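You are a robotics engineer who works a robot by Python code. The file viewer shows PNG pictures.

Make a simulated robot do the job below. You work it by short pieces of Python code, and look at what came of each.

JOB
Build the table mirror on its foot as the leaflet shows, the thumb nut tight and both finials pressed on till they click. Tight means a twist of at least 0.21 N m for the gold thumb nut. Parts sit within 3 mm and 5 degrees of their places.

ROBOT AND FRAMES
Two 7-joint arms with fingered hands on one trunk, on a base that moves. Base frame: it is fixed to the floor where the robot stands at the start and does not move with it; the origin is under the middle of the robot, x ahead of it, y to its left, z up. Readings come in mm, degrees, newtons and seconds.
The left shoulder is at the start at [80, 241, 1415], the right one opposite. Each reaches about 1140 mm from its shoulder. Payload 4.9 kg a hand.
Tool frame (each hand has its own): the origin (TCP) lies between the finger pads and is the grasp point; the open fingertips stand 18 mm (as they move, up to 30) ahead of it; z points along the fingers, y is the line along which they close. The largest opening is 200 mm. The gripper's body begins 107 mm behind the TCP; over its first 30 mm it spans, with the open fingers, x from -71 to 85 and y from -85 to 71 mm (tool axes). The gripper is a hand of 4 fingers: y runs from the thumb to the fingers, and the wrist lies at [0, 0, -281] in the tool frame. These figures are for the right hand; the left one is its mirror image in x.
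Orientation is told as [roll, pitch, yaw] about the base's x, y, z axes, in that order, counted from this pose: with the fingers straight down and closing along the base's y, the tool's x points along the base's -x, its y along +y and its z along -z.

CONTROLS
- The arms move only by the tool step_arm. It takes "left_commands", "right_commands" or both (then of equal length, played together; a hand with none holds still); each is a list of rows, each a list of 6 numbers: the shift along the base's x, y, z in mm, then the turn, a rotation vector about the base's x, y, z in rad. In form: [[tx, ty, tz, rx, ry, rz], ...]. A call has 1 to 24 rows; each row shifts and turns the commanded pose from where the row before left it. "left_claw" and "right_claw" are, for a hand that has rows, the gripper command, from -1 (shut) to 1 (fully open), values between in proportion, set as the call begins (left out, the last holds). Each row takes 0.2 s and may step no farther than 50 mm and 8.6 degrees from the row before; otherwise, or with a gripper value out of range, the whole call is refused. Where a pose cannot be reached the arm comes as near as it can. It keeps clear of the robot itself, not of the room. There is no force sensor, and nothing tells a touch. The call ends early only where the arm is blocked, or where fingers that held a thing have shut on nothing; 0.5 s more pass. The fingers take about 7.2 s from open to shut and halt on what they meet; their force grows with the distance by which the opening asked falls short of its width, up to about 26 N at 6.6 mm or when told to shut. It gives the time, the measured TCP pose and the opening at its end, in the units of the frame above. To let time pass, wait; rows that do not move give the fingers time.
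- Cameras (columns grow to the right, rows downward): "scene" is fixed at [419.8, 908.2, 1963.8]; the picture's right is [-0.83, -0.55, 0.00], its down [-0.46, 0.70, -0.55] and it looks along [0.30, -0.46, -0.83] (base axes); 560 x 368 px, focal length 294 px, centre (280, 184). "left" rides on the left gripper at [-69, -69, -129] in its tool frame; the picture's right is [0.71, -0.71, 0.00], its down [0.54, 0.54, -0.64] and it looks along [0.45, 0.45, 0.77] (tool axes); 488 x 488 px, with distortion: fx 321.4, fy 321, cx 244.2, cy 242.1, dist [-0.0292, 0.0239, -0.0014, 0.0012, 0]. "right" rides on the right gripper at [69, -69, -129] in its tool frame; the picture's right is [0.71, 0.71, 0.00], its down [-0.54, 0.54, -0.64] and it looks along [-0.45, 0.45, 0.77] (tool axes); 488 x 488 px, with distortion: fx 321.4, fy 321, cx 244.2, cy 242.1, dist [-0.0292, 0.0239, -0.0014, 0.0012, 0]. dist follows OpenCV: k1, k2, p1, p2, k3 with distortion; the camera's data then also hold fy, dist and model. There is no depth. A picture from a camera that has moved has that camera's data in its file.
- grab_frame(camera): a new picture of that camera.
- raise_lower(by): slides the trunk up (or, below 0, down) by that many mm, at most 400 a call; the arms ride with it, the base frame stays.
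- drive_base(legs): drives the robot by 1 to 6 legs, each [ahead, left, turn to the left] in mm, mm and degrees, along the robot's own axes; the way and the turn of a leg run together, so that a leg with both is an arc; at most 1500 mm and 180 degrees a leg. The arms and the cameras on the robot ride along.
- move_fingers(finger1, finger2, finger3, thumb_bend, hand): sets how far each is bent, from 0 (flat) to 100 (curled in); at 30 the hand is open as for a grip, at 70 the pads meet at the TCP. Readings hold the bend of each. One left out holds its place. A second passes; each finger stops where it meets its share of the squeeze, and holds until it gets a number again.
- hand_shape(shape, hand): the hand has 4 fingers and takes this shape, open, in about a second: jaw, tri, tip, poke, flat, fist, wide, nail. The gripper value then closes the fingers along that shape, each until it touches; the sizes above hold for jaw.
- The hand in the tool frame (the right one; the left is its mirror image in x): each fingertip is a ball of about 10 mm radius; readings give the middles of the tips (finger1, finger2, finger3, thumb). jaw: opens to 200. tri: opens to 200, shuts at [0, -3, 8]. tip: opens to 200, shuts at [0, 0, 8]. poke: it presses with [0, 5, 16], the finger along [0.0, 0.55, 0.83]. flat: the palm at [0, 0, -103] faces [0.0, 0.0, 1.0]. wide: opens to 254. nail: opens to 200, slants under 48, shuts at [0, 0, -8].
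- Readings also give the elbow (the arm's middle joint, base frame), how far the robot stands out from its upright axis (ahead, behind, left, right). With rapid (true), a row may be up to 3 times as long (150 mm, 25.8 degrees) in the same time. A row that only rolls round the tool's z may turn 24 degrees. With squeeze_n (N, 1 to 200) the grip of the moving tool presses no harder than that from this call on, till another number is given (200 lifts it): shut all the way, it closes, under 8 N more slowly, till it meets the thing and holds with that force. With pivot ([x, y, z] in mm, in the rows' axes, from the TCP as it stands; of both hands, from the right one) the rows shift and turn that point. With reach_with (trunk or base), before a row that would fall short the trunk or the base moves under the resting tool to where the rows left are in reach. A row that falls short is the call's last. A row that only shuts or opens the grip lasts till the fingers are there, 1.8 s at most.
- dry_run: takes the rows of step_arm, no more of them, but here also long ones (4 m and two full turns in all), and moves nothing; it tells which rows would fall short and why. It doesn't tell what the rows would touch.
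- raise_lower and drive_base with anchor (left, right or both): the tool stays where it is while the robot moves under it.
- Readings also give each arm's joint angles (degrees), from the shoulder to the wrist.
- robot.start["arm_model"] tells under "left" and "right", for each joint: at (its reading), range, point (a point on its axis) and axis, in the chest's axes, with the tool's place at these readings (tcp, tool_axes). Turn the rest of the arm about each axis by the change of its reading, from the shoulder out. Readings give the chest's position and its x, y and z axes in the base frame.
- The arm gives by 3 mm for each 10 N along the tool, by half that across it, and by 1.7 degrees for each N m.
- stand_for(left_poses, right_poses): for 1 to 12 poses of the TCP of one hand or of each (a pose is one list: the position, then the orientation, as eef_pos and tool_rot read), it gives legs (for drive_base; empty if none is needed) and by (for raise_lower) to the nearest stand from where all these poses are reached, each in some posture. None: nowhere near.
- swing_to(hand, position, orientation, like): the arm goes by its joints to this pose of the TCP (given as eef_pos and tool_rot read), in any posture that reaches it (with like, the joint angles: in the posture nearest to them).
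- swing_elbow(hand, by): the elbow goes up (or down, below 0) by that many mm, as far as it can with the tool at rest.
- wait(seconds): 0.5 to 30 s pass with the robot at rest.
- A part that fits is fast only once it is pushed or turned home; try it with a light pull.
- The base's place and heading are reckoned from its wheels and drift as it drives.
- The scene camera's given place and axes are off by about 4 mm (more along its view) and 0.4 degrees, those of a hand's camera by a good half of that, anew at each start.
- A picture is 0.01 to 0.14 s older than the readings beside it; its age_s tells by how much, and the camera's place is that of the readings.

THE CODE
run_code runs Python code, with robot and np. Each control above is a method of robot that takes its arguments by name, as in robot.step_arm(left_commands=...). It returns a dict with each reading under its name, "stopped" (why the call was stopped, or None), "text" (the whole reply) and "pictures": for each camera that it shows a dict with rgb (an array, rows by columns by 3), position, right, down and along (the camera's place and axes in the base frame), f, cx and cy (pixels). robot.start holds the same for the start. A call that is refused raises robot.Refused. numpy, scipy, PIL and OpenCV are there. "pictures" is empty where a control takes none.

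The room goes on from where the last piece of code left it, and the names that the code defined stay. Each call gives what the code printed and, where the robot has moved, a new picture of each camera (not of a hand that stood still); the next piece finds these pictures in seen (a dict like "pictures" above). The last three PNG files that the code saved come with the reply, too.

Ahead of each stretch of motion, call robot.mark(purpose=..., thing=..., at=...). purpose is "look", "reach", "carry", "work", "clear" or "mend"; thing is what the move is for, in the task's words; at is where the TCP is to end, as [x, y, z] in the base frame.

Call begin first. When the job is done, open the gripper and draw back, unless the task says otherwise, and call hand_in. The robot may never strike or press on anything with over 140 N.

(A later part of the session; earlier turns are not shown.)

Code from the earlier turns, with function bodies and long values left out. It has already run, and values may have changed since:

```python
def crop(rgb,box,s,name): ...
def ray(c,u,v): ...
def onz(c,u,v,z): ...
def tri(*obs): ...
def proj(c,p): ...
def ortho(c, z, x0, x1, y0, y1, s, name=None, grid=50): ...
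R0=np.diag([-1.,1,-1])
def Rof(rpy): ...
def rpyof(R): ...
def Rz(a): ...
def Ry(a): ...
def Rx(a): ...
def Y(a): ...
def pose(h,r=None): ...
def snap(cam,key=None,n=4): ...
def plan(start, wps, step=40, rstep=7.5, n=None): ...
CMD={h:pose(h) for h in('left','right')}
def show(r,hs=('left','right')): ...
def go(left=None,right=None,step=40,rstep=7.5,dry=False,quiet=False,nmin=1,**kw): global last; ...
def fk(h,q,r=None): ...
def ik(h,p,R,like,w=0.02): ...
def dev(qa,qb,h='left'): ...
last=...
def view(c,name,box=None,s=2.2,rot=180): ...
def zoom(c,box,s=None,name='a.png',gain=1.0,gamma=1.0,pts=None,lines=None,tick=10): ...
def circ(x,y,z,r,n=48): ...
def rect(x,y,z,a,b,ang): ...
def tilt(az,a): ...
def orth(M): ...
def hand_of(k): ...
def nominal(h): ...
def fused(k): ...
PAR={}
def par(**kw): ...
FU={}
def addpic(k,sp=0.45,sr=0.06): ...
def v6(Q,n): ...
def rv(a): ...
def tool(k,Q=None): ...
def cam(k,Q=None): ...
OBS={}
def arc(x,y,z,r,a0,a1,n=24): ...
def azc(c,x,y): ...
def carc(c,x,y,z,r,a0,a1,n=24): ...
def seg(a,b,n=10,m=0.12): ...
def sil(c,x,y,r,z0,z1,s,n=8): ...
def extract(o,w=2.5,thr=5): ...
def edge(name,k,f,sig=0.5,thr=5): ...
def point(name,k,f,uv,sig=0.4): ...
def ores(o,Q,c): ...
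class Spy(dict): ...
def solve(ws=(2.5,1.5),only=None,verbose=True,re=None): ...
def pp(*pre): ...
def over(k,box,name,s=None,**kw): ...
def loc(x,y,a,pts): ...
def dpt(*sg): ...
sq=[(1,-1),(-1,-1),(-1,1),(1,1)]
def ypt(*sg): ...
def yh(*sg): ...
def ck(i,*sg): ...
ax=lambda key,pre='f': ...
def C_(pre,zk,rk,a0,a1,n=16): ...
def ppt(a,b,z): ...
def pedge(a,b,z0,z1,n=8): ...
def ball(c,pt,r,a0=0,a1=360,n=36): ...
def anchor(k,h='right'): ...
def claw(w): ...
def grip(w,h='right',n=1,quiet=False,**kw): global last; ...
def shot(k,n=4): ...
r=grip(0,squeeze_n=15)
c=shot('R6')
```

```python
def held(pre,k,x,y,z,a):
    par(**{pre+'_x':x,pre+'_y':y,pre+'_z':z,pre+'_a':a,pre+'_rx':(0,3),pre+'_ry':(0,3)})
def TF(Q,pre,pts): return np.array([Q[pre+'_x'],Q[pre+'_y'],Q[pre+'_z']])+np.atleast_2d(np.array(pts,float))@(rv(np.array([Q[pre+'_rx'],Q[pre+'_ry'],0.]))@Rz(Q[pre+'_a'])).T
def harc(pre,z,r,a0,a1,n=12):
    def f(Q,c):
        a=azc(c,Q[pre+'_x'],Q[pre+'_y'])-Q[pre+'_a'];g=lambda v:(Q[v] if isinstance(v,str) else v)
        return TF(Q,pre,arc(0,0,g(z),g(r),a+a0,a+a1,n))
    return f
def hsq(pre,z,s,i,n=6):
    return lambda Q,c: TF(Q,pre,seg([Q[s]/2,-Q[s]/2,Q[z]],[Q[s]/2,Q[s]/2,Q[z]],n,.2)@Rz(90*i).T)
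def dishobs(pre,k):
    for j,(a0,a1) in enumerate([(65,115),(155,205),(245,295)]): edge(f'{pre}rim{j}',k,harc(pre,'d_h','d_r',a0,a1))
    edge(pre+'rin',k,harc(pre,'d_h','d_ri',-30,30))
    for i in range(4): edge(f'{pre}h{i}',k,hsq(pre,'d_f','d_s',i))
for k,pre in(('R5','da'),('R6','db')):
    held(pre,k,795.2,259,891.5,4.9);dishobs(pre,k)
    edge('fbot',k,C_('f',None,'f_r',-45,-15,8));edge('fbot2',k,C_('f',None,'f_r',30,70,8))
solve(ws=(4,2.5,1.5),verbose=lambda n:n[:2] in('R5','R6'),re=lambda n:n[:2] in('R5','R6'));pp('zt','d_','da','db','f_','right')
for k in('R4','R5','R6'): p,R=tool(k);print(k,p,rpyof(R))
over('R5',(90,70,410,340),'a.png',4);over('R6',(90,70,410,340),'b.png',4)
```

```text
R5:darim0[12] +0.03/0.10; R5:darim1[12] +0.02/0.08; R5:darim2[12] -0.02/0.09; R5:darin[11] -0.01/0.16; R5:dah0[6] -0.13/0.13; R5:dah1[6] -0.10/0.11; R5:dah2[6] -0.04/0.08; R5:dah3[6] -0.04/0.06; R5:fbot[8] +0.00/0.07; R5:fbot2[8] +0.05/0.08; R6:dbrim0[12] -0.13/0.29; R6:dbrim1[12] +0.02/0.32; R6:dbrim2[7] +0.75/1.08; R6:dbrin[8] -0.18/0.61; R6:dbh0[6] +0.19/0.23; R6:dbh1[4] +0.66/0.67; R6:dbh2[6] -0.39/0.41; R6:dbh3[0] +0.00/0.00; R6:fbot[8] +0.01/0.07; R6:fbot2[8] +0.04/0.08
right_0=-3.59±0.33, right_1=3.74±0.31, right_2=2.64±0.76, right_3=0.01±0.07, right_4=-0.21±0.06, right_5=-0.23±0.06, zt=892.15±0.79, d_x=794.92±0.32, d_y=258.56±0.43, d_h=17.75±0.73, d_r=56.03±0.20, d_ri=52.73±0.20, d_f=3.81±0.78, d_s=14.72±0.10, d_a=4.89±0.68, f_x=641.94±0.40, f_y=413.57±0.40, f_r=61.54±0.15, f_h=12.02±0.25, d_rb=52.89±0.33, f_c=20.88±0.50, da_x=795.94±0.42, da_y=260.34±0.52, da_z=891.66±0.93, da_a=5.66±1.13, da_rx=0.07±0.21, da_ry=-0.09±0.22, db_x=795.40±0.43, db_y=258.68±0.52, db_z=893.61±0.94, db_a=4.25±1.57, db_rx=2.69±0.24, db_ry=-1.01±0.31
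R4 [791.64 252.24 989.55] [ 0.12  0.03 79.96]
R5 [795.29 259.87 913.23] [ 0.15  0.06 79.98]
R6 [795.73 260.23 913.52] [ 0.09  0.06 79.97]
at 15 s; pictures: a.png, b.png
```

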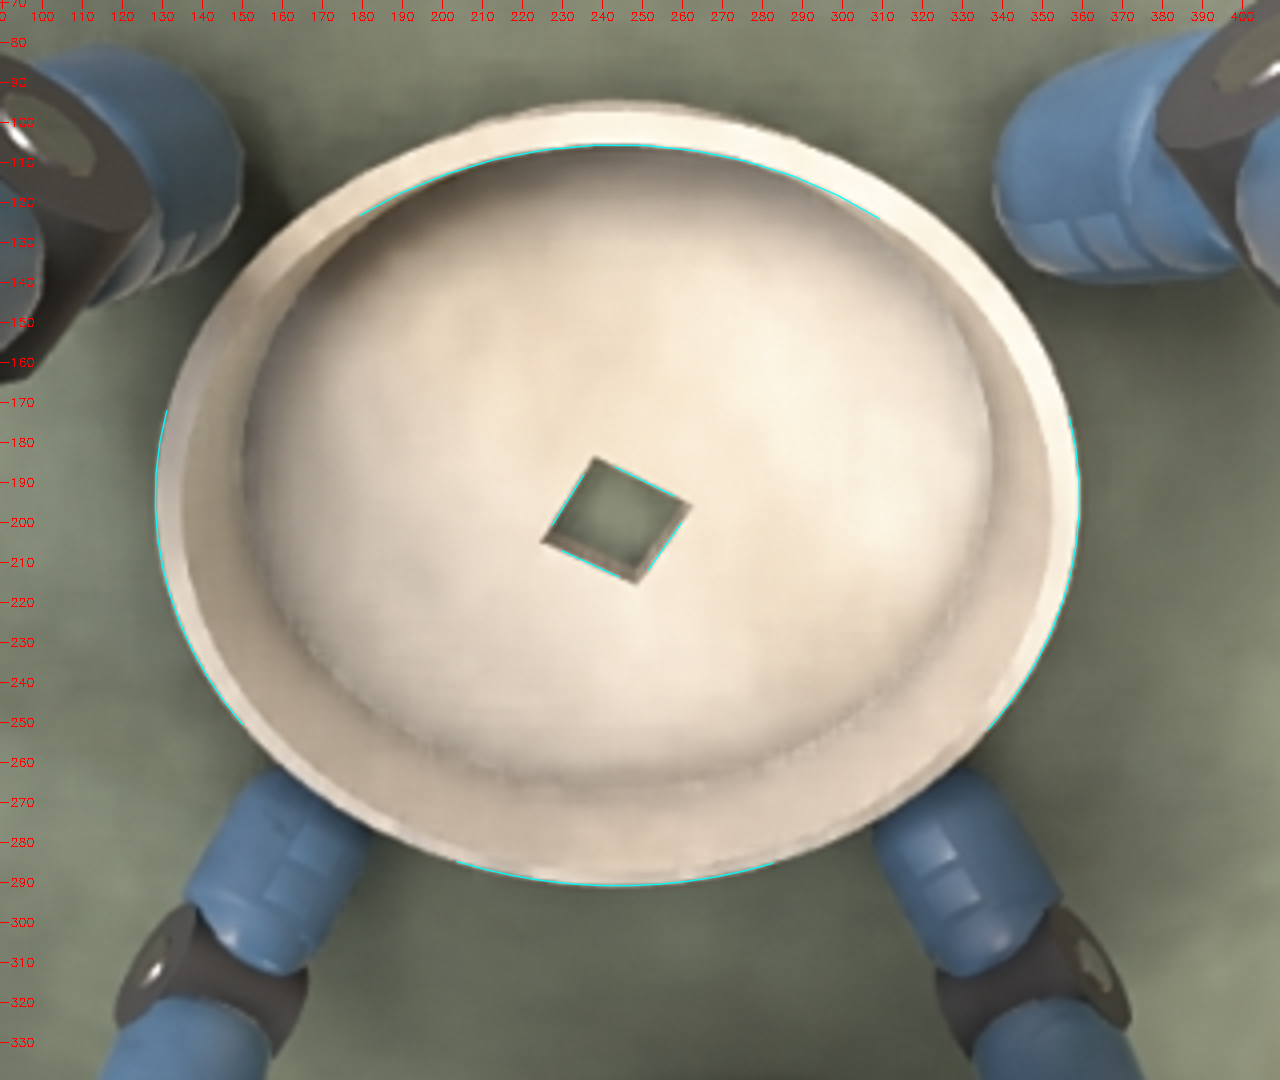

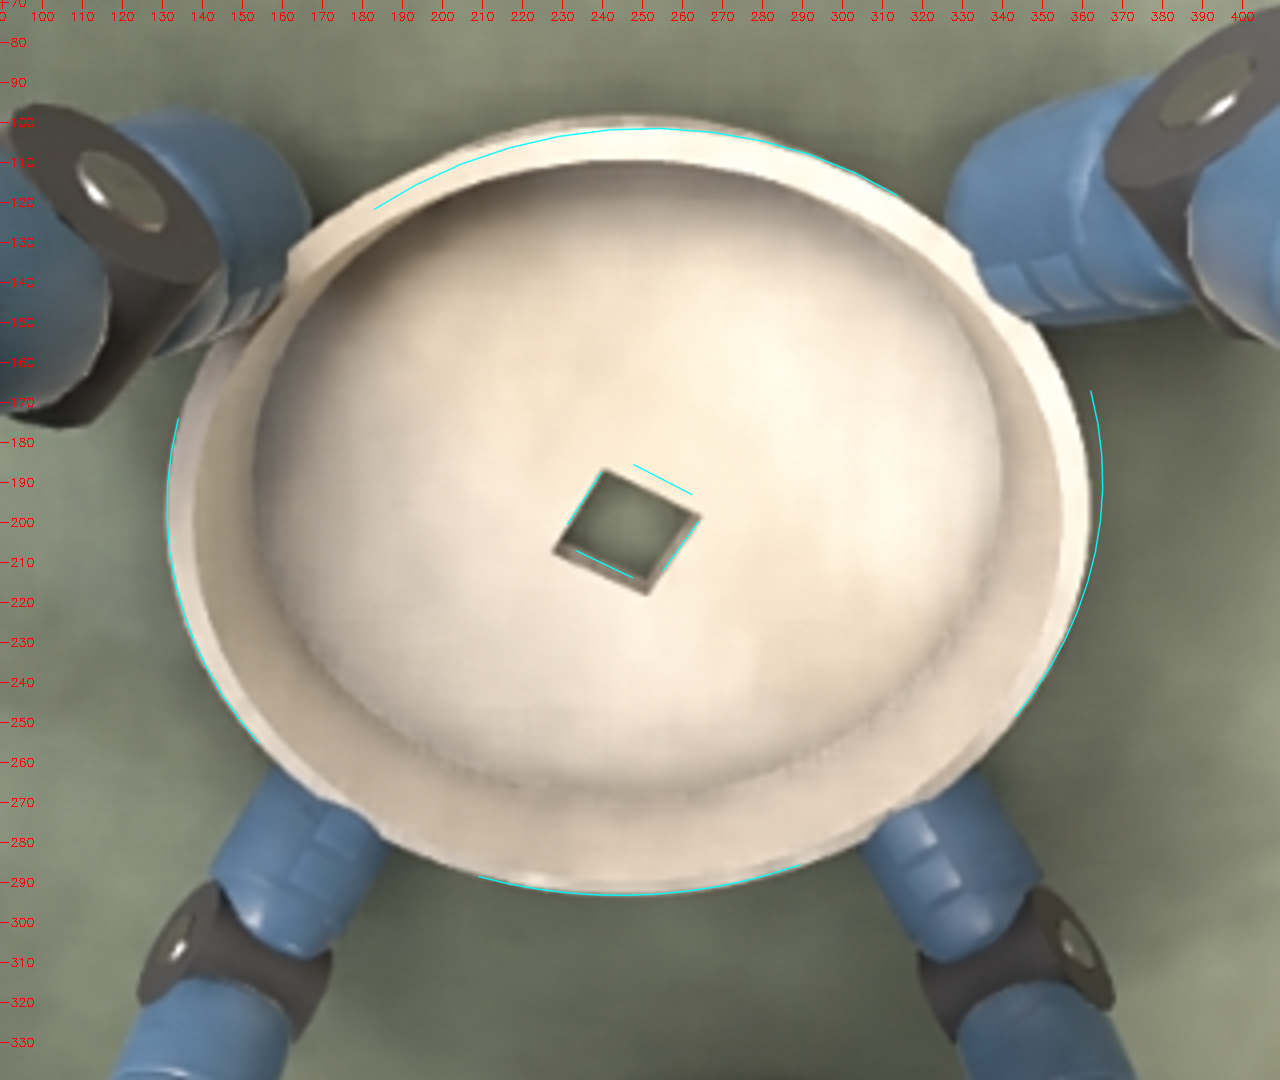

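```python
held('db','R6',793.9,260,892,5.3)
solve(ws=(2.5,1.5),verbose=lambda n:n[:2] in('R6',),re=lambda n:n[:2] in('R6',));pp('db')
anchor('R6')
robot.mark(purpose='carry',thing='dish',at=[642,413.6,935])
go(right=[([790,265,945],Y(80)),([760,295,1005],Y(80)),([708,342,1022],Y(80))],step=30)
c=shot('R7');shot('L7');view(c,'a.png',rot=0)
```

```text
R6:dbrim0[12] +0.02/0.12; R6:dbrim1[12] +0.03/0.09; R6:dbrim2[12] -0.02/0.06; R6:dbrin[12] +0.00/0.21; R6:dbh0[6] -0.08/0.09; R6:dbh1[6] -0.07/0.13; R6:dbh2[6] -0.01/0.09; R6:dbh3[6] +0.02/0.08; R6:fbot[8] +0.01/0.08; R6:fbot2[8] +0.04/0.08
db_x=794.65±0.43, db_y=260.99±0.52, db_z=892.78±0.93, db_a=5.83±1.13, db_rx=0.04±0.20, db_ry=-0.19±0.21
t 17.3 stopped None
right [707.0, 341.0, 1020.7] [-0.2, 0.1, 79.9] w 104.0 jaw [49.0, 49.0, 49.0, 49.0] 
   tips [[62.0, -0.2, 8.0], [0.0, 62.4, 7.6], [-62.0, 0.2, 7.4], [-0.1, -61.2, 7.6]] 
   q [20.6, 82.8, -97.8, 101.8, 81.0, -83.8, -87.7] elbow [610.9, -62.5, 1353.1] cmd [ 708.  342. 1022.] [ 0.  0. 80.]
R7 fused [ 707.8   340.67 1020.55] [-0.21  0.1  79.98]
L7 fused [ 337.36  792.48 1071.28] [ 14.71  14.   177.8 ]
at 17 s; pictures: scene, right, a.png
```

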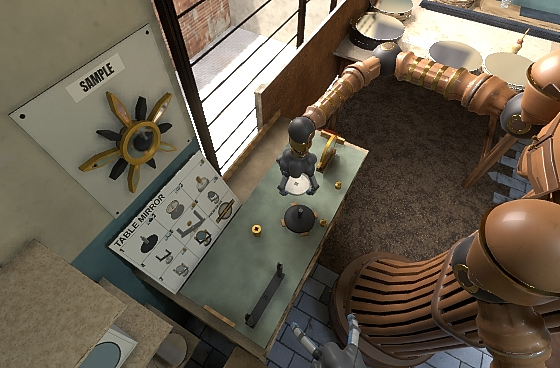

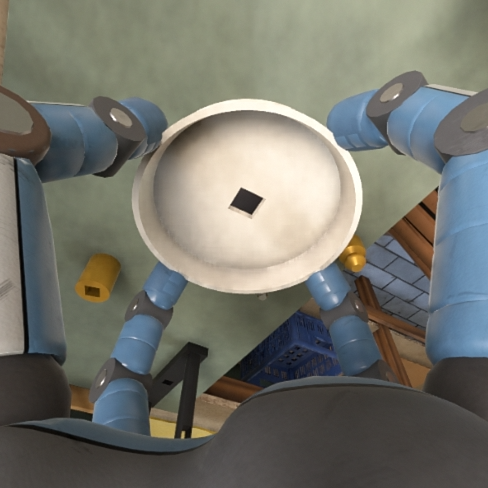

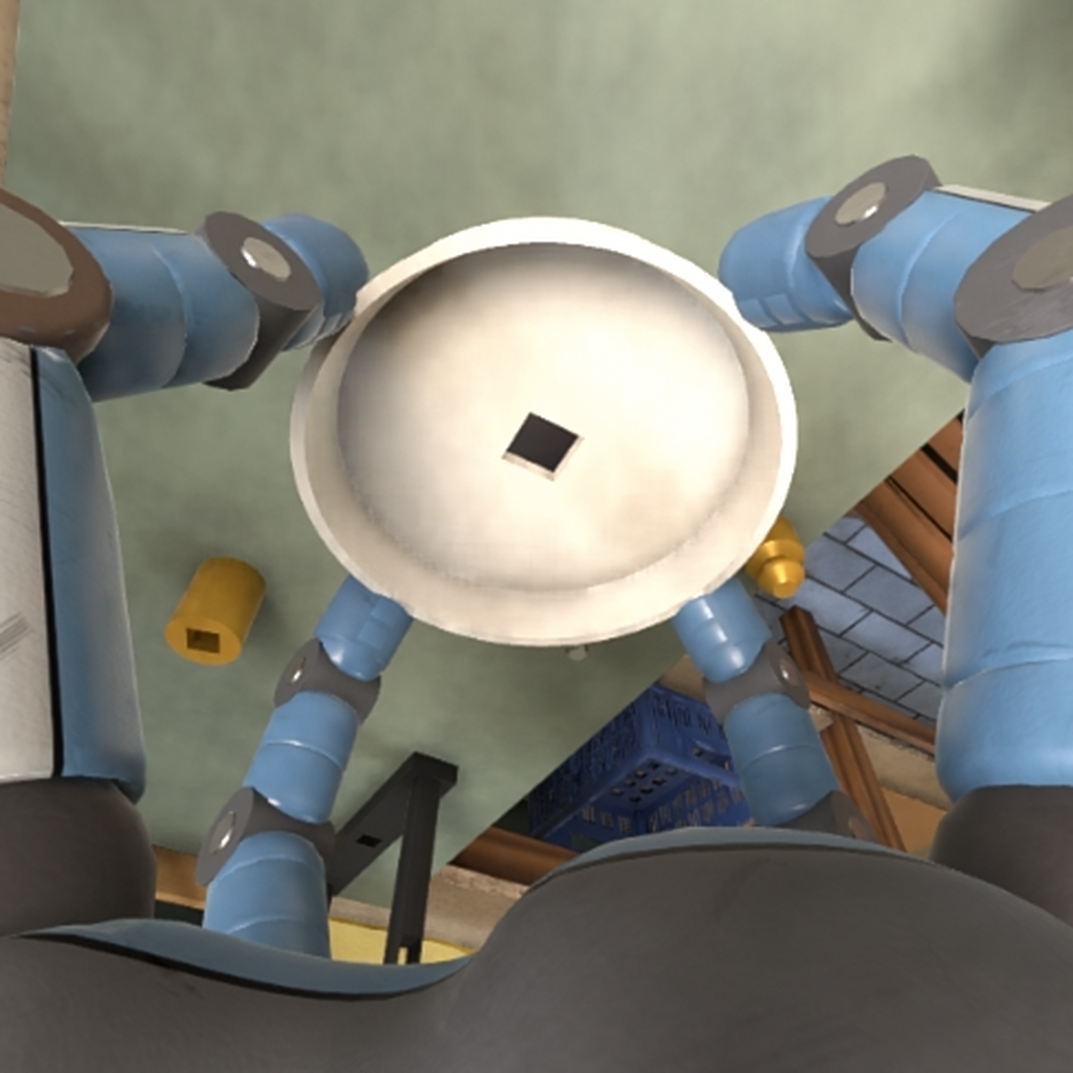

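```python
c=cam('R7');Q=PAR
zoom(c,(245,282,280,312),25,'a.png',lines=[circ(Q['f_x'],Q['f_y'],Q['zt']+Q['p_top'],4)])
zoom(c,(65,245,130,310),14,'b.png',gamma=.8)
zoom(c,(140,330,230,445),9,'c.png',gamma=.6)
```

```text
at 17 s; pictures: a.png, b.png, c.png
```

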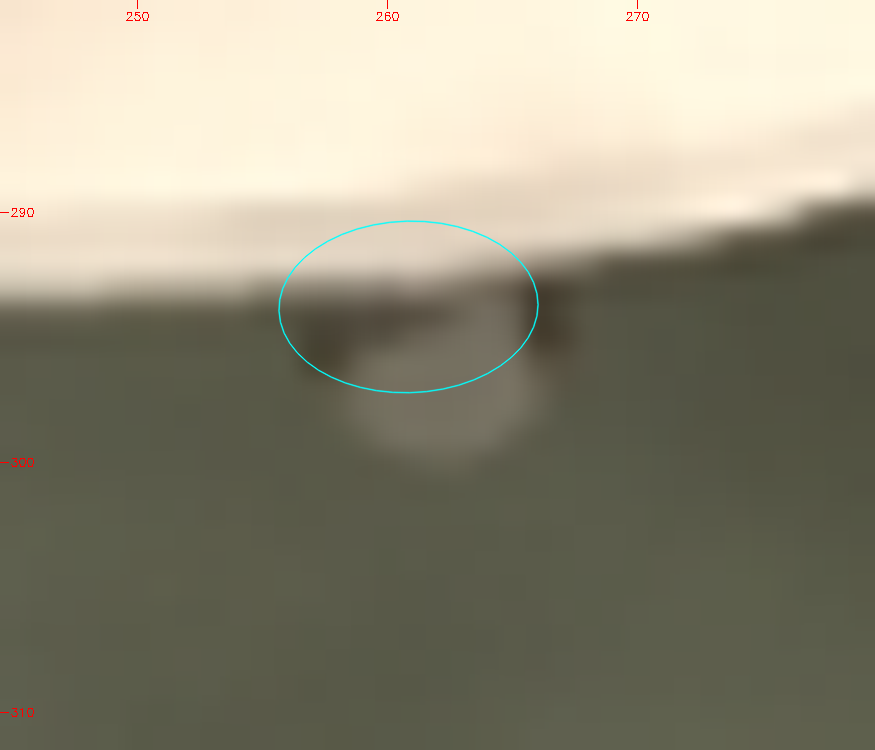

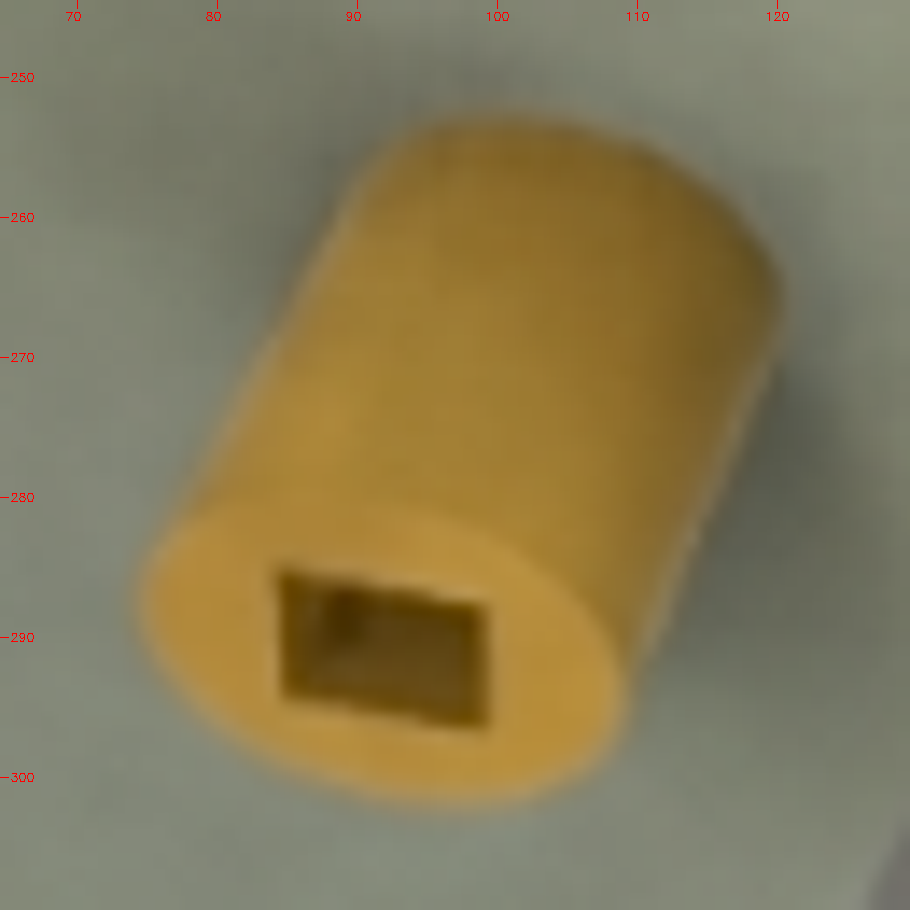

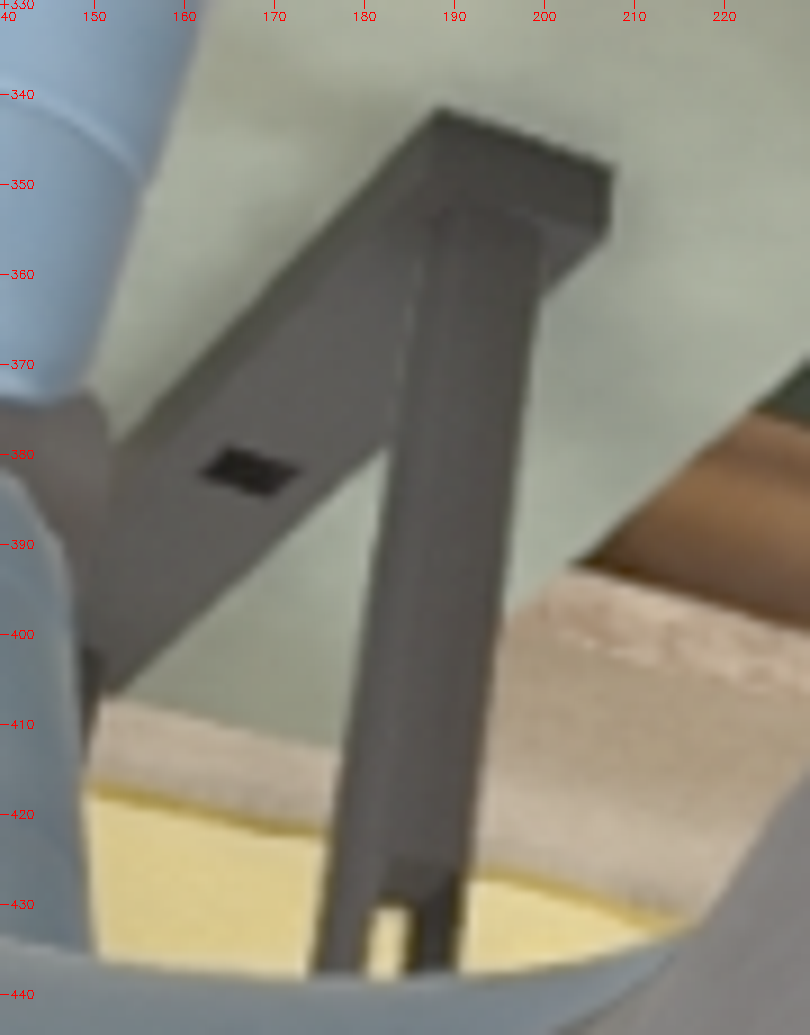

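```python
del OBS['R3:ptop'],OBS['L4:ptop']
point('ptop','R7',ax('p_top'),(262.3,297.5),.7)
point('y','R7',ypt((1,-1,0),(-1,-1,0),(-1,-1,1),(0,0,1)),[(188.2,341.2),(208.0,348.0),(207.3,356.0),(167.3,382.0)])
par(s_a=37)
point('sh','R7',lambda Q,c: loc(Q['s_x'],Q['s_y'],Q['s_a'],[[a*Q['s_s']/2,b*Q['s_s']/2,Q['zt']+Q['s_h']] for a,b in sq]),[(84.1,284.8),(99.3,287.6),(99.6,296.9),(84.6,294.3)])
point('g1','R7',ax('g_h','g1'),(356.2,267.8),1)
edge('sbot','R7',C_('s',None,'s_r',-70,70,10));edge('stop2','R7',C_('s','s_h','s_r',100,260,12))
edge('sbot','R3',C_('s',None,'s_r',-70,70,8))
def follow(pre,old,k0,k1):
    p0,Ra=tool(k0);p1,Rb=tool(k1);q=p1+Rb@Ra.T@(TF(PAR,old,[0,0,0])[0]-p0)
    M=Rb@Ra.T@(TF(PAR,old,np.eye(3))-TF(PAR,old,[0,0,0])).T
    held(pre,k1,*q,np.degrees(np.arctan2(M[1,0],M[0,0])));PAR[pre+'_rx']=-np.degrees(M[1,2]);PAR[pre+'_ry']=np.degrees(M[0,2])
def inhand(pre,k):
    p,R=tool(k);return R.T@(TF(PAR,pre,[0,0,0])[0]-p), R.T@(TF(PAR,pre,np.eye(3))-TF(PAR,pre,[0,0,0])).T
def new(*ks): return lambda n:n.split(':')[0] in ks
follow('dc','db','R6','R7');dishobs('dc','R7');del OBS['R7:dch1'],OBS['R7:dch2']
solve(verbose=new('R7'),re=new('R7'));pp('zt','dc','f_','p_','s_','right')
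print(inhand('db','R6')[0],inhand('dc','R7')[0],tool('R7')[0])
```

```text
R7:ptop[2] -0.07/0.11; R7:y[8] -0.08/0.15; R7:sh[8] +0.03/0.06; R7:g1[2] -0.10/0.18; R7:sbot[10] -0.01/0.10; R7:stop2[12] -0.03/0.08; R7:dcrim0[12] +0.03/0.11; R7:dcrim1[12] +0.01/0.10; R7:dcrim2[12] -0.03/0.12; R7:dcrin[12] -0.01/0.21; R7:dch0[6] -0.06/0.08; R7:dch3[6] +0.09/0.12
right_0=-3.45±0.32, right_1=3.68±0.30, right_2=2.37±0.75, right_3=0.01±0.07, right_4=-0.23±0.06, right_5=-0.24±0.06, zt=892.38±0.77, f_x=641.86±0.37, f_y=413.49±0.39, f_r=61.57±0.15, f_h=11.99±0.25, p_s=12.92±0.16, p_a=-0.48±1.87, p_h=75.46±0.57, p_top=94.10±0.82, p_r=4.00±0.00, s_x=748.11±0.39, s_y=556.69±0.54, s_r=17.00±0.23, s_h=39.31±0.40, s_s=14.87±0.33, s_a=19.46±1.28, f_c=20.86±0.49, dc_x=707.35±0.41, dc_y=341.60±0.51, dc_z=1000.22±0.92, dc_a=5.76±1.54, dc_rx=-0.09±0.20, dc_ry=-0.50±0.21
[-0.52  1.06 20.5 ] [-0.46  1.16 20.41] [ 708.33  340.99 1020.63]
at 17 s; pictures: none, as the robot has not moved
```

```python
def toolfor(ih,pos,a,level=False):
    t,M=ih
    if level: R=Rz(a)@M.T
    else:
        A=R0@M;R=Y(a-np.degrees(np.arctan2(A[1,0],A[0,0])))
    return np.array(pos,float)-R@t,R
anchor('R7');ih=inhand('dc','R7');F=lambda z:[PAR['f_x'],PAR['f_y'],PAR['zt']+z]
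go(right=[toolfor(ih,F(106),1.5),toolfor(ih,F(99),1.5),toolfor(ih,F(91),1.5),toolfor(ih,F(80),1.5)],step=25)
c=shot('R8');Q=PAR
zoom(c,(215,170,285,240),14,'a.png',lines=[circ(*F(Q['p_top']),3),rect(*F(Q['p_h']),13,13,1.5)])
zoom(c,(215,170,285,240),14,'b.png')
```

```text
t 19.2 stopped None
right [642.3, 413.3, 992.9] [0.0, -0.1, 75.7] w 104.0 jaw [49.0, 49.0, 49.0, 49.0] 
   tips [[62.0, -0.2, 8.0], [0.0, 62.4, 7.6], [-62.0, 0.2, 7.4], [-0.1, -61.2, 7.6]] 
   q [12.8, 79.7, -99.0, 103.8, 77.6, -83.6, -73.2] elbow [619.9, -2.1, 1328.4] cmd [642.87 412.76 992.79] [ 0.    0.   75.66]
R8 fused [642.18 413.86 993.28] [ 0.03 -0.12 75.72]
at 19 s; pictures: scene, right, a.png, b.png
```

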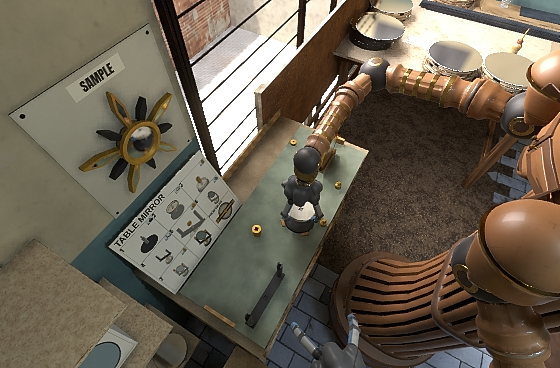

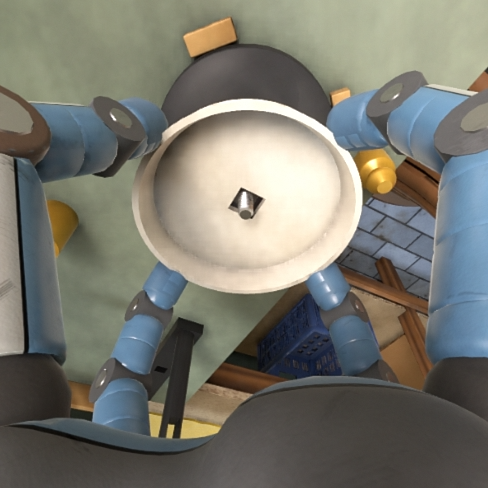

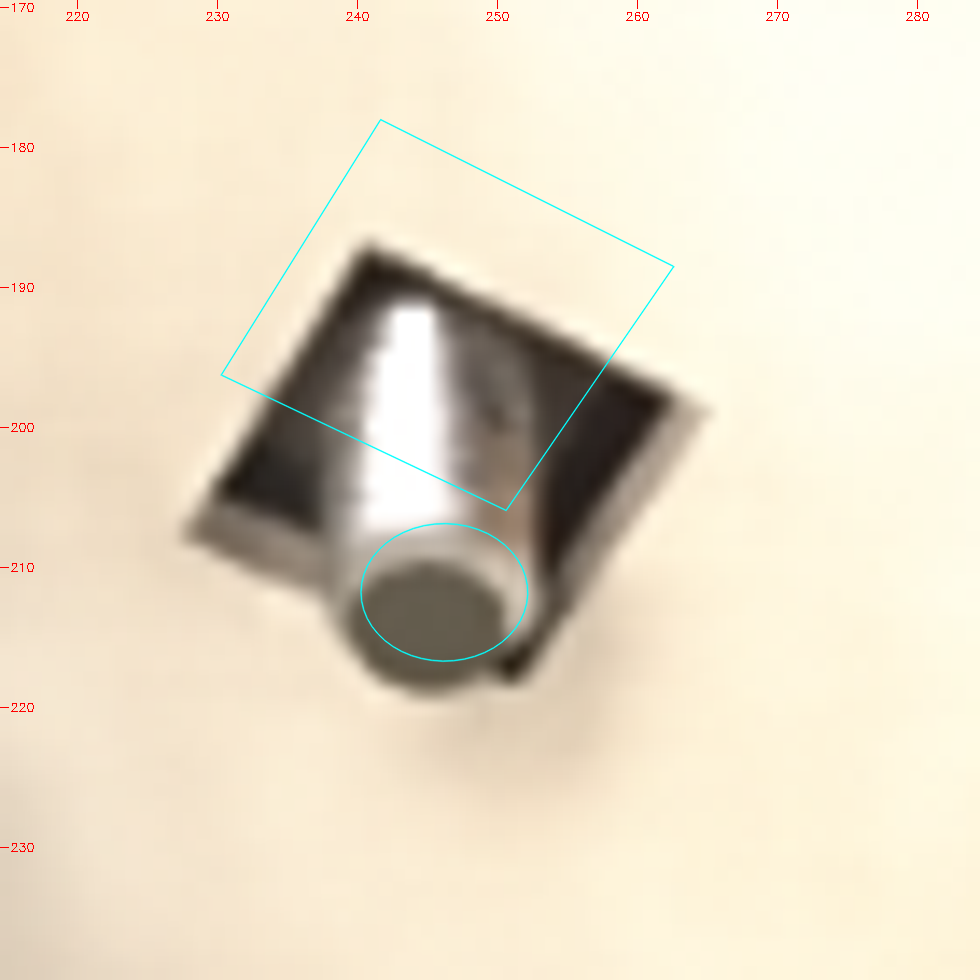

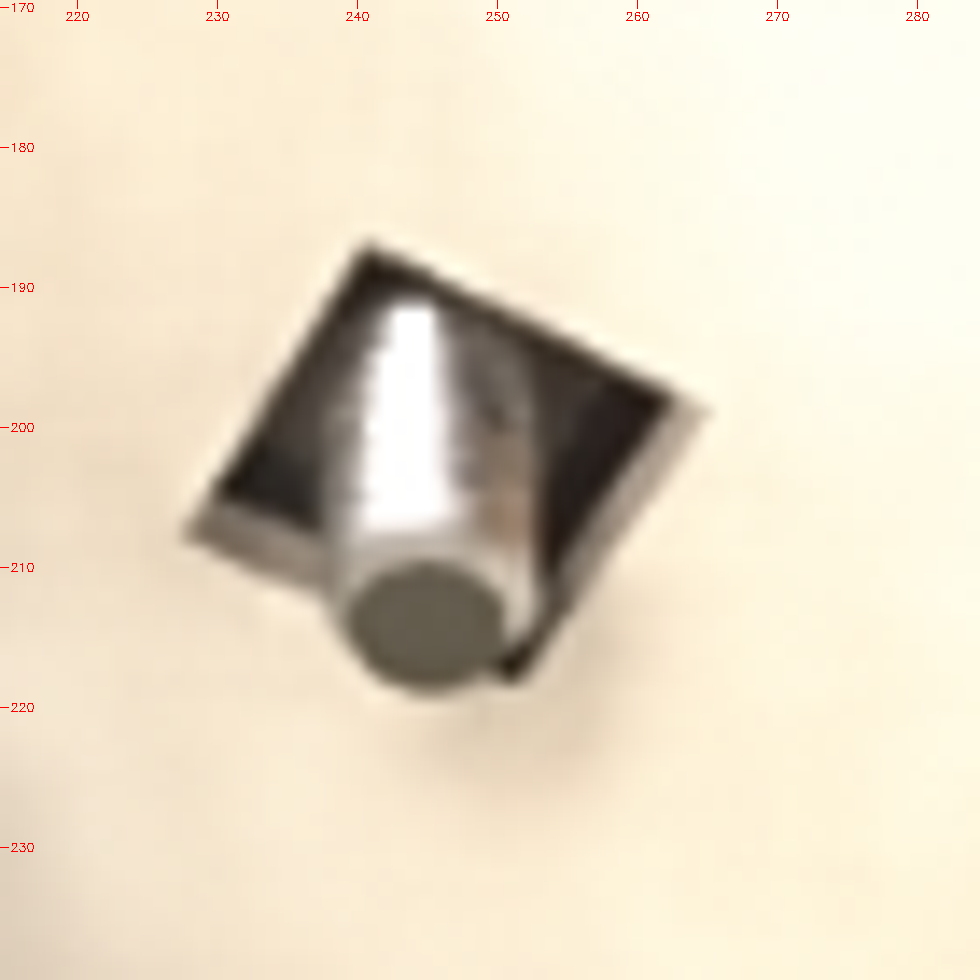

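```python
point('ptop','R8',ax('p_top'),(245.0,214.3),.3)
edge('fbot','R8',C_('f',None,'f_r',-60,-5,10));edge('fbot2','R8',C_('f',None,'f_r',40,65,6))
def cke(i,a,b): return lambda Q,c: seg(*ck(i,a,b)(Q,c),6,.2)
edge('ck1','R8',cke(3,(0,1,1),(0,-1,1)));edge('ck2','R8',cke(3,(1,1,0),(1,-1,0)))
follow('dd','dc','R7','R8');dishobs('dd','R8');del OBS['R8:ddh1'],OBS['R8:ddh2']
solve(ws=(3,2,1.5),verbose=new('R8'),re=new('R8'));pp('zt','dd','f_','p_')
print(tool('R8')[0])
```

```text
R8:ptop[2] +0.01/0.01; R8:fbot[10] -0.06/0.37; R8:fbot2[6] -0.42/0.71; R8:ck1[6] +0.09/0.13; R8:ck2[6] -0.20/0.28; R8:ddrim0[12] +0.02/0.13; R8:ddrim1[12] +0.02/0.10; R8:ddrim2[12] -0.02/0.10; R8:ddrin[12] -0.01/0.20; R8:ddh0[6] -0.06/0.09; R8:ddh3[6] +0.08/0.11
zt=892.51±0.75, f_x=641.59±0.32, f_y=414.08±0.34, f_r=61.76±0.13, f_h=11.81±0.24, p_s=12.91±0.16, p_a=-0.78±1.88, p_h=75.39±0.56, p_top=93.87±0.56, p_r=4.00±0.00, f_c=20.68±0.49, dd_x=641.15±0.35, dd_y=413.57±0.46, dd_z=972.93±0.93, dd_a=1.54±1.54, dd_rx=0.06±0.19, dd_ry=-0.22±0.21
[642.14 412.84 993.06]
at 19 s; pictures: none, as the robot has not moved
```

```python
anchor('R8');ih=inhand('dd','R8')
go(right=[toolfor(ih,F(78),1.3),toolfor(ih,F(67),1.3)],step=4)
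c=shot('R9');Q=PAR
zoom(c,(205,170,295,260),11,'a.png',lines=[circ(*F(Q['p_top']),3),rect(*F(Q['p_h']),13,13,1.5)])
zoom(c,(205,170,295,260),11,'b.png',gamma=.7)
```

```text
t 20.3 stopped None
right [643.2, 413.1, 978.8] [0.1, -0.2, 75.7] w 103.9 jaw [49.0, 49.0, 49.0, 49.0] 
   tips [[62.2, 1.3, 8.1], [0.0, 62.4, 7.6], [-62.0, 0.2, 7.4], [-0.1, -61.2, 7.6]] 
   q [12.7, 78.6, -99.8, 103.0, 76.5, -82.9, -73.6] elbow [615.3, -0.6, 1321.4] cmd [642.57 413.39 979.64] [ 0.    0.   75.47]
R9 fused [642.54 413.74 979.35] [ 0.15 -0.2  75.69]
at 20 s; pictures: scene, right, a.png, b.png
```

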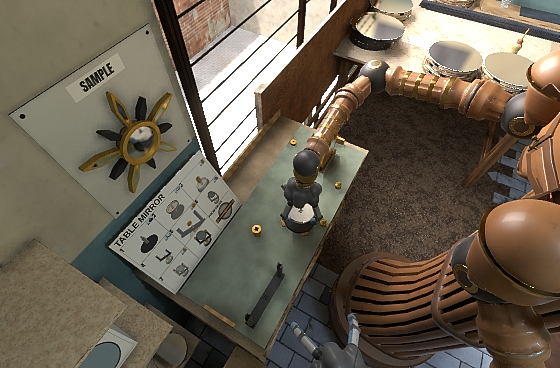

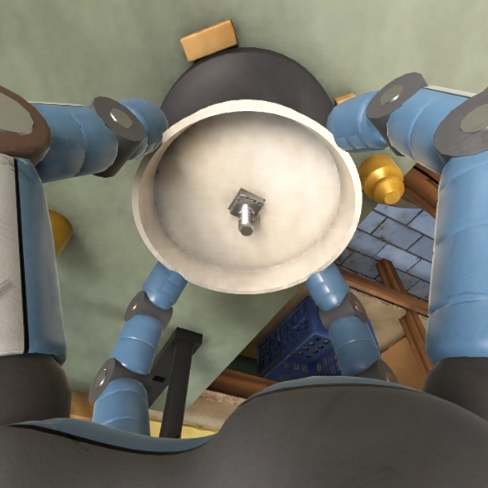

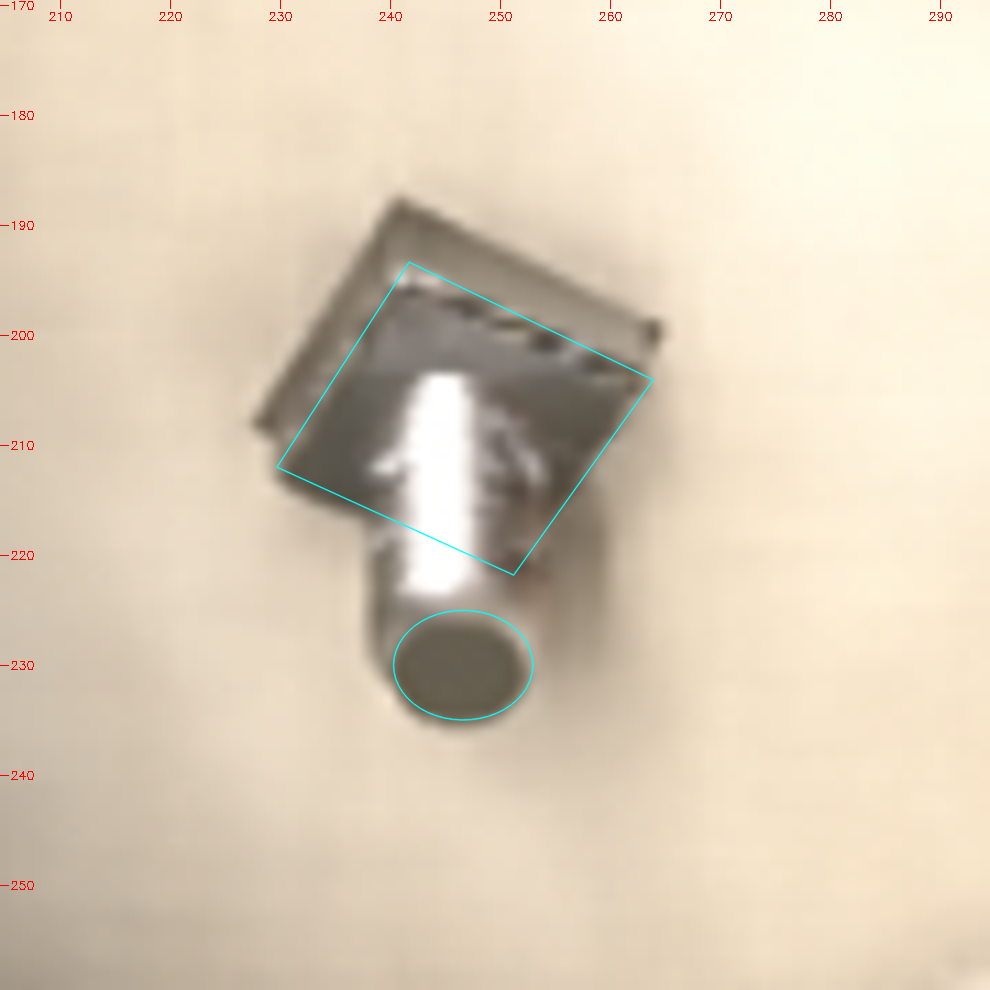

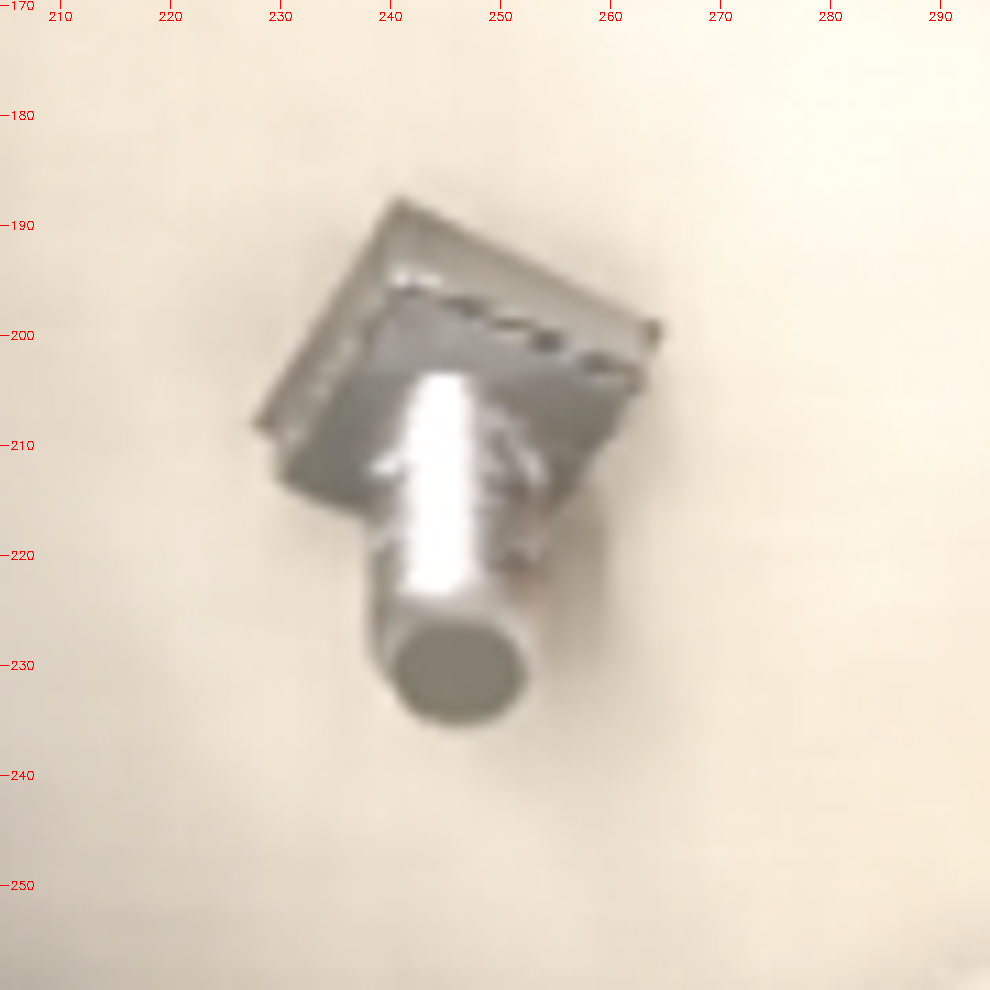

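```python
point('ptop','R9',ax('p_top'),(246.1,230.7),.3)
edge('fbot','R9',C_('f',None,'f_r',-60,-5,10));edge('ck1','R9',cke(3,(0,1,1),(0,-1,1)));edge('ck2','R9',cke(3,(1,1,0),(1,-1,0)))
follow('de','dd','R8','R9');dishobs('de','R9');del OBS['R9:deh1'],OBS['R9:deh2']
solve(ws=(2,1.5),verbose=False,re=new('R9'));pp('zt','de','f_','p_')
go(right=[toolfor(ih,F(30),1.6),toolfor(ih,F(24),1.6),toolfor(ih,F(20.3),1.6)],step=9)
c=shot('R10');Q=PAR
zoom(c,(195,170,305,320),7,'a.png',lines=[circ(*F(Q['p_top']),3),rect(*F(Q['p_h']),13,13,1.5)])
c=shot('L10');zoom(c,(180,250,290,340),9,'b.png',gain=1.5,gamma=.7)
```

```text
zt=892.55±0.75, f_x=641.50±0.29, f_y=414.27±0.32, f_r=61.80±0.12, f_h=11.77±0.23, p_s=12.92±0.16, p_a=-0.83±1.88, p_h=75.39±0.56, p_top=93.66±0.49, p_r=4.00±0.00, f_c=20.65±0.49, de_x=641.53±0.33, de_y=414.31±0.44, de_z=959.44±0.90, de_a=1.11±1.54, de_rx=0.24±0.19, de_ry=-0.10±0.21
t 22.6 stopped None
right [642.1, 413.5, 932.7] [0.1, -0.1, 75.7] w 103.8 jaw [49.0, 49.0, 49.0, 49.0] 
   tips [[61.9, 0.0, 9.0], [0.0, 62.4, 7.6], [-62.0, 0.2, 7.4], [-0.1, -61.2, 7.6]] 
   q [12.1, 75.6, -102.9, 100.2, 73.3, -80.0, -74.5] elbow [609.1, 5.8, 1299.2] cmd [642.48 413.58 932.98] [ 0.    0.   75.77]
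R10 fused [642.05 414.22 932.41] [ 0.14 -0.09 75.68]
L10 fused [ 337.15  791.84 1071.65] [ 14.69  14.   177.69]
at 23 s; pictures: scene, right, a.png, b.png
```

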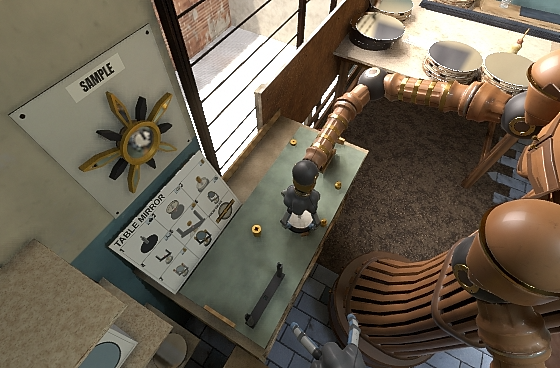

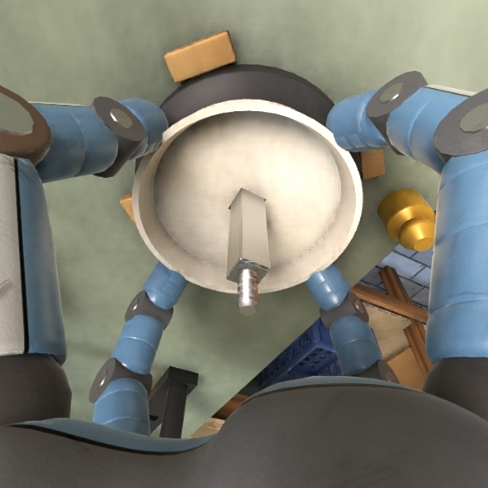

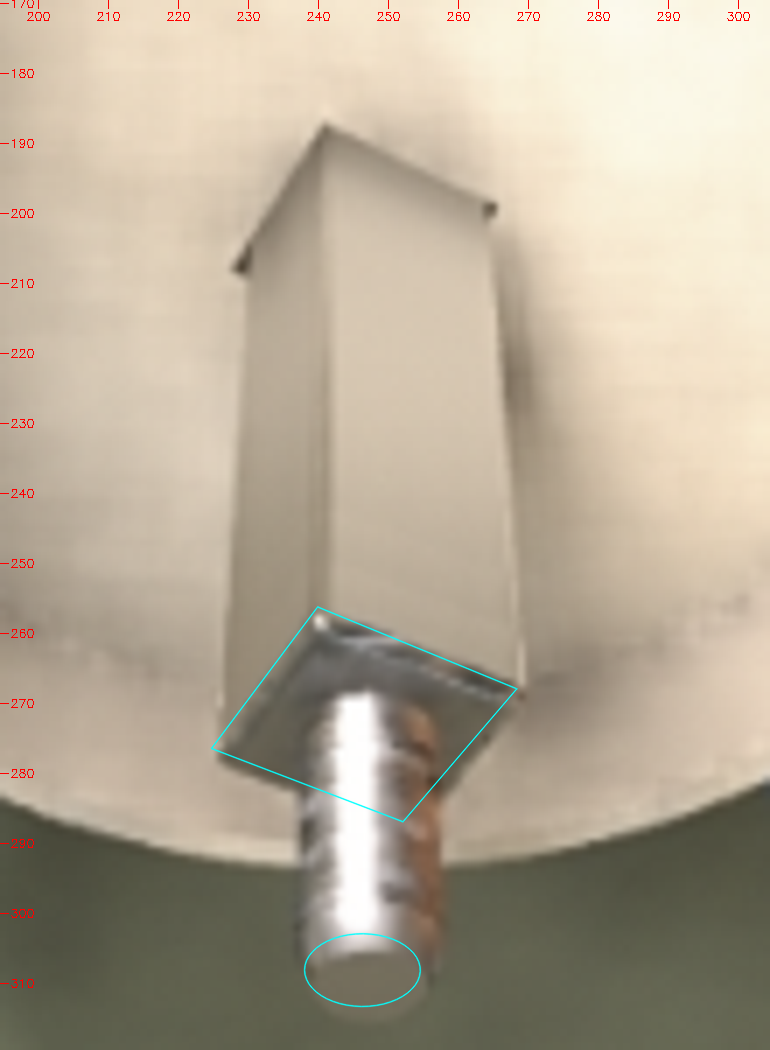

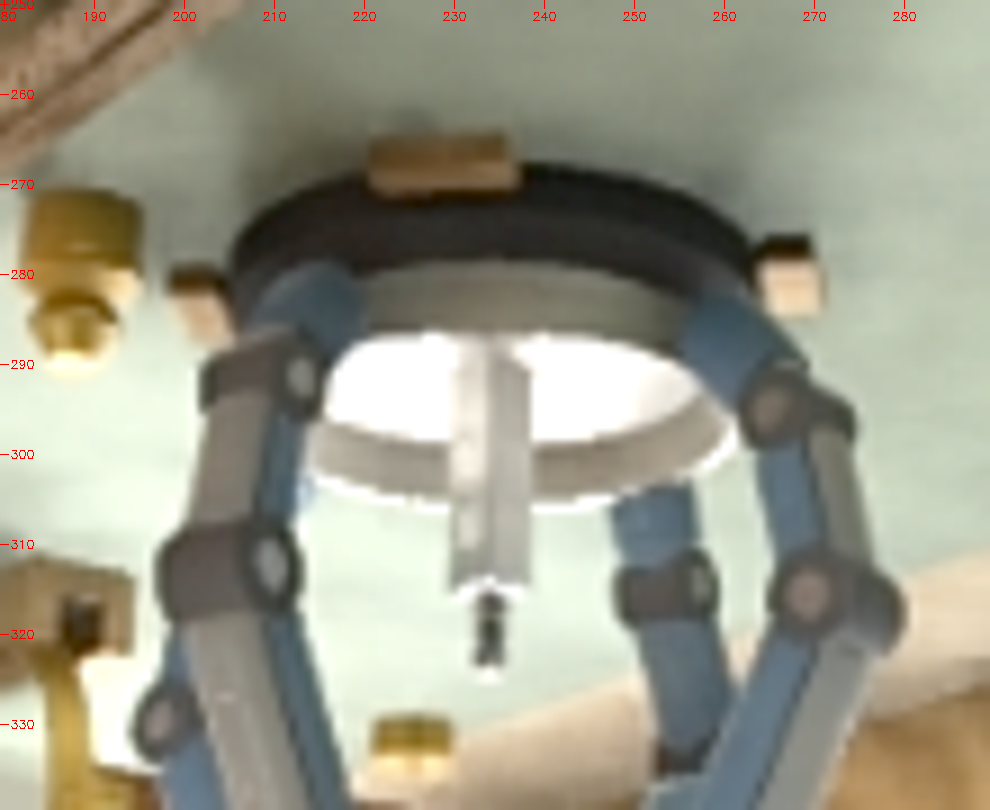

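```python
point('ptop','R10',ax('p_top'),(247.2,310.8),.4)
edge('fbot','R10',C_('f',None,'f_r',-55,-5,10));edge('ck1','R10',cke(3,(0,1,1),(0,-1,1)));edge('ck2','R10',cke(3,(1,1,0),(1,-1,0)))
follow('df','de','R9','R10');dishobs('df','R10');del OBS['R10:dfh1'],OBS['R10:dfh2']
for k in('R3','R4'): del OBS[k+':pt']
point('pt','R10',lambda Q,c:np.vstack([ppt(a,b,'p_h')(Q,c) for a,b in[(1,-1),(-1,-1),(1,1)]]),[(240.4,258.3),(269.3,268.8),(225.4,277.8)],.5)
edge('pl','R10',pedge(1,1,30,74),thr=2);edge('pr','R10',pedge(-1,-1,50,76),thr=2)
solve(ws=(2.5,1.5),verbose=new('R10'),re=new('R10'));pp('zt','df','f_','p_','s_')
anchor('R10');p,R=CMD['right']
robot.mark(purpose='clear',thing='dish',at=[642,414,975])
grip(128)
go(right=[(p+[0,0,45],R)],step=25,quiet=True)
robot.mark(purpose='reach',thing='sleeve',at=[748,556.7,928])
go(right=[([650,425,1020],Y(80)),([720,520,1020],Y(90)),([748,556.7,980],Y(94))],step=22,right_claw=claw(62))
```

```text
R10:ptop[2] +0.04/0.19; R10:fbot[8] -0.03/0.17; R10:ck1[6] +0.07/0.11; R10:ck2[6] -0.30/0.72; R10:dfrim0[12] +0.03/0.12; R10:dfrim1[10] -0.06/0.11; R10:dfrim2[12] -0.03/0.09; R10:dfrin[12] +0.04/0.18; R10:dfh0[6] -0.22/0.22; R10:dfh3[6] -0.09/0.11; R10:pt[6] +0.08/0.42; R10:pl[8] -0.05/0.17; R10:pr[8] +0.21/0.24
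zt=892.65±0.74, f_x=641.37±0.27, f_y=414.33±0.31, f_r=61.80±0.12, f_h=11.79±0.23, p_s=13.23±0.08, p_a=1.86±0.80, p_h=75.13±0.48, p_top=93.85±0.45, p_r=4.00±0.00, s_x=748.18±0.36, s_y=557.08±0.52, s_r=17.03±0.23, s_h=39.32±0.40, s_s=14.89±0.33, s_a=19.43±1.28, f_c=20.77±0.48, df_x=641.54±0.31, df_y=414.56±0.41, df_z=912.30±0.86, df_a=1.30±1.57, df_rx=-0.07±0.19, df_ry=-0.01±0.21
t 24.0 stopped None
right [643.7, 413.5, 931.6] [0.0, -0.2, 75.7] w 127.3 jaw [44.0, 44.0, 45.0, 45.0] 
   tips [[74.1, 0.3, 8.2], [0.0, 73.2, 8.2], [-73.6, 0.1, 7.3], [0.0, -72.9, 7.7]] 
   q [12.2, 75.6, -103.0, 100.2, 73.2, -79.9, -74.5] elbow [608.6, 3.4, 1295.5] cmd [642.63 413.87 932.06] [ 0.13 -0.1  75.68]
t 27.8 stopped None
right [749.5, 553.8, 979.0] [0.3, 0.0, 93.9] w 62.5 jaw [58.0, 58.0, 58.0, 57.0] 
   tips [[40.7, -0.6, 8.6], [-0.1, 41.1, 7.9], [-41.0, 0.0, 8.0], [0.2, -41.1, 7.6]] 
   q [-9.3, 79.4, -94.8, 65.1, 82.5, -81.2, -108.4] elbow [604.1, 167.8, 1331.1] cmd [748.  556.7 980. ] [ 0.  0. 94.]
at 28 s; pictures: scene, right
```

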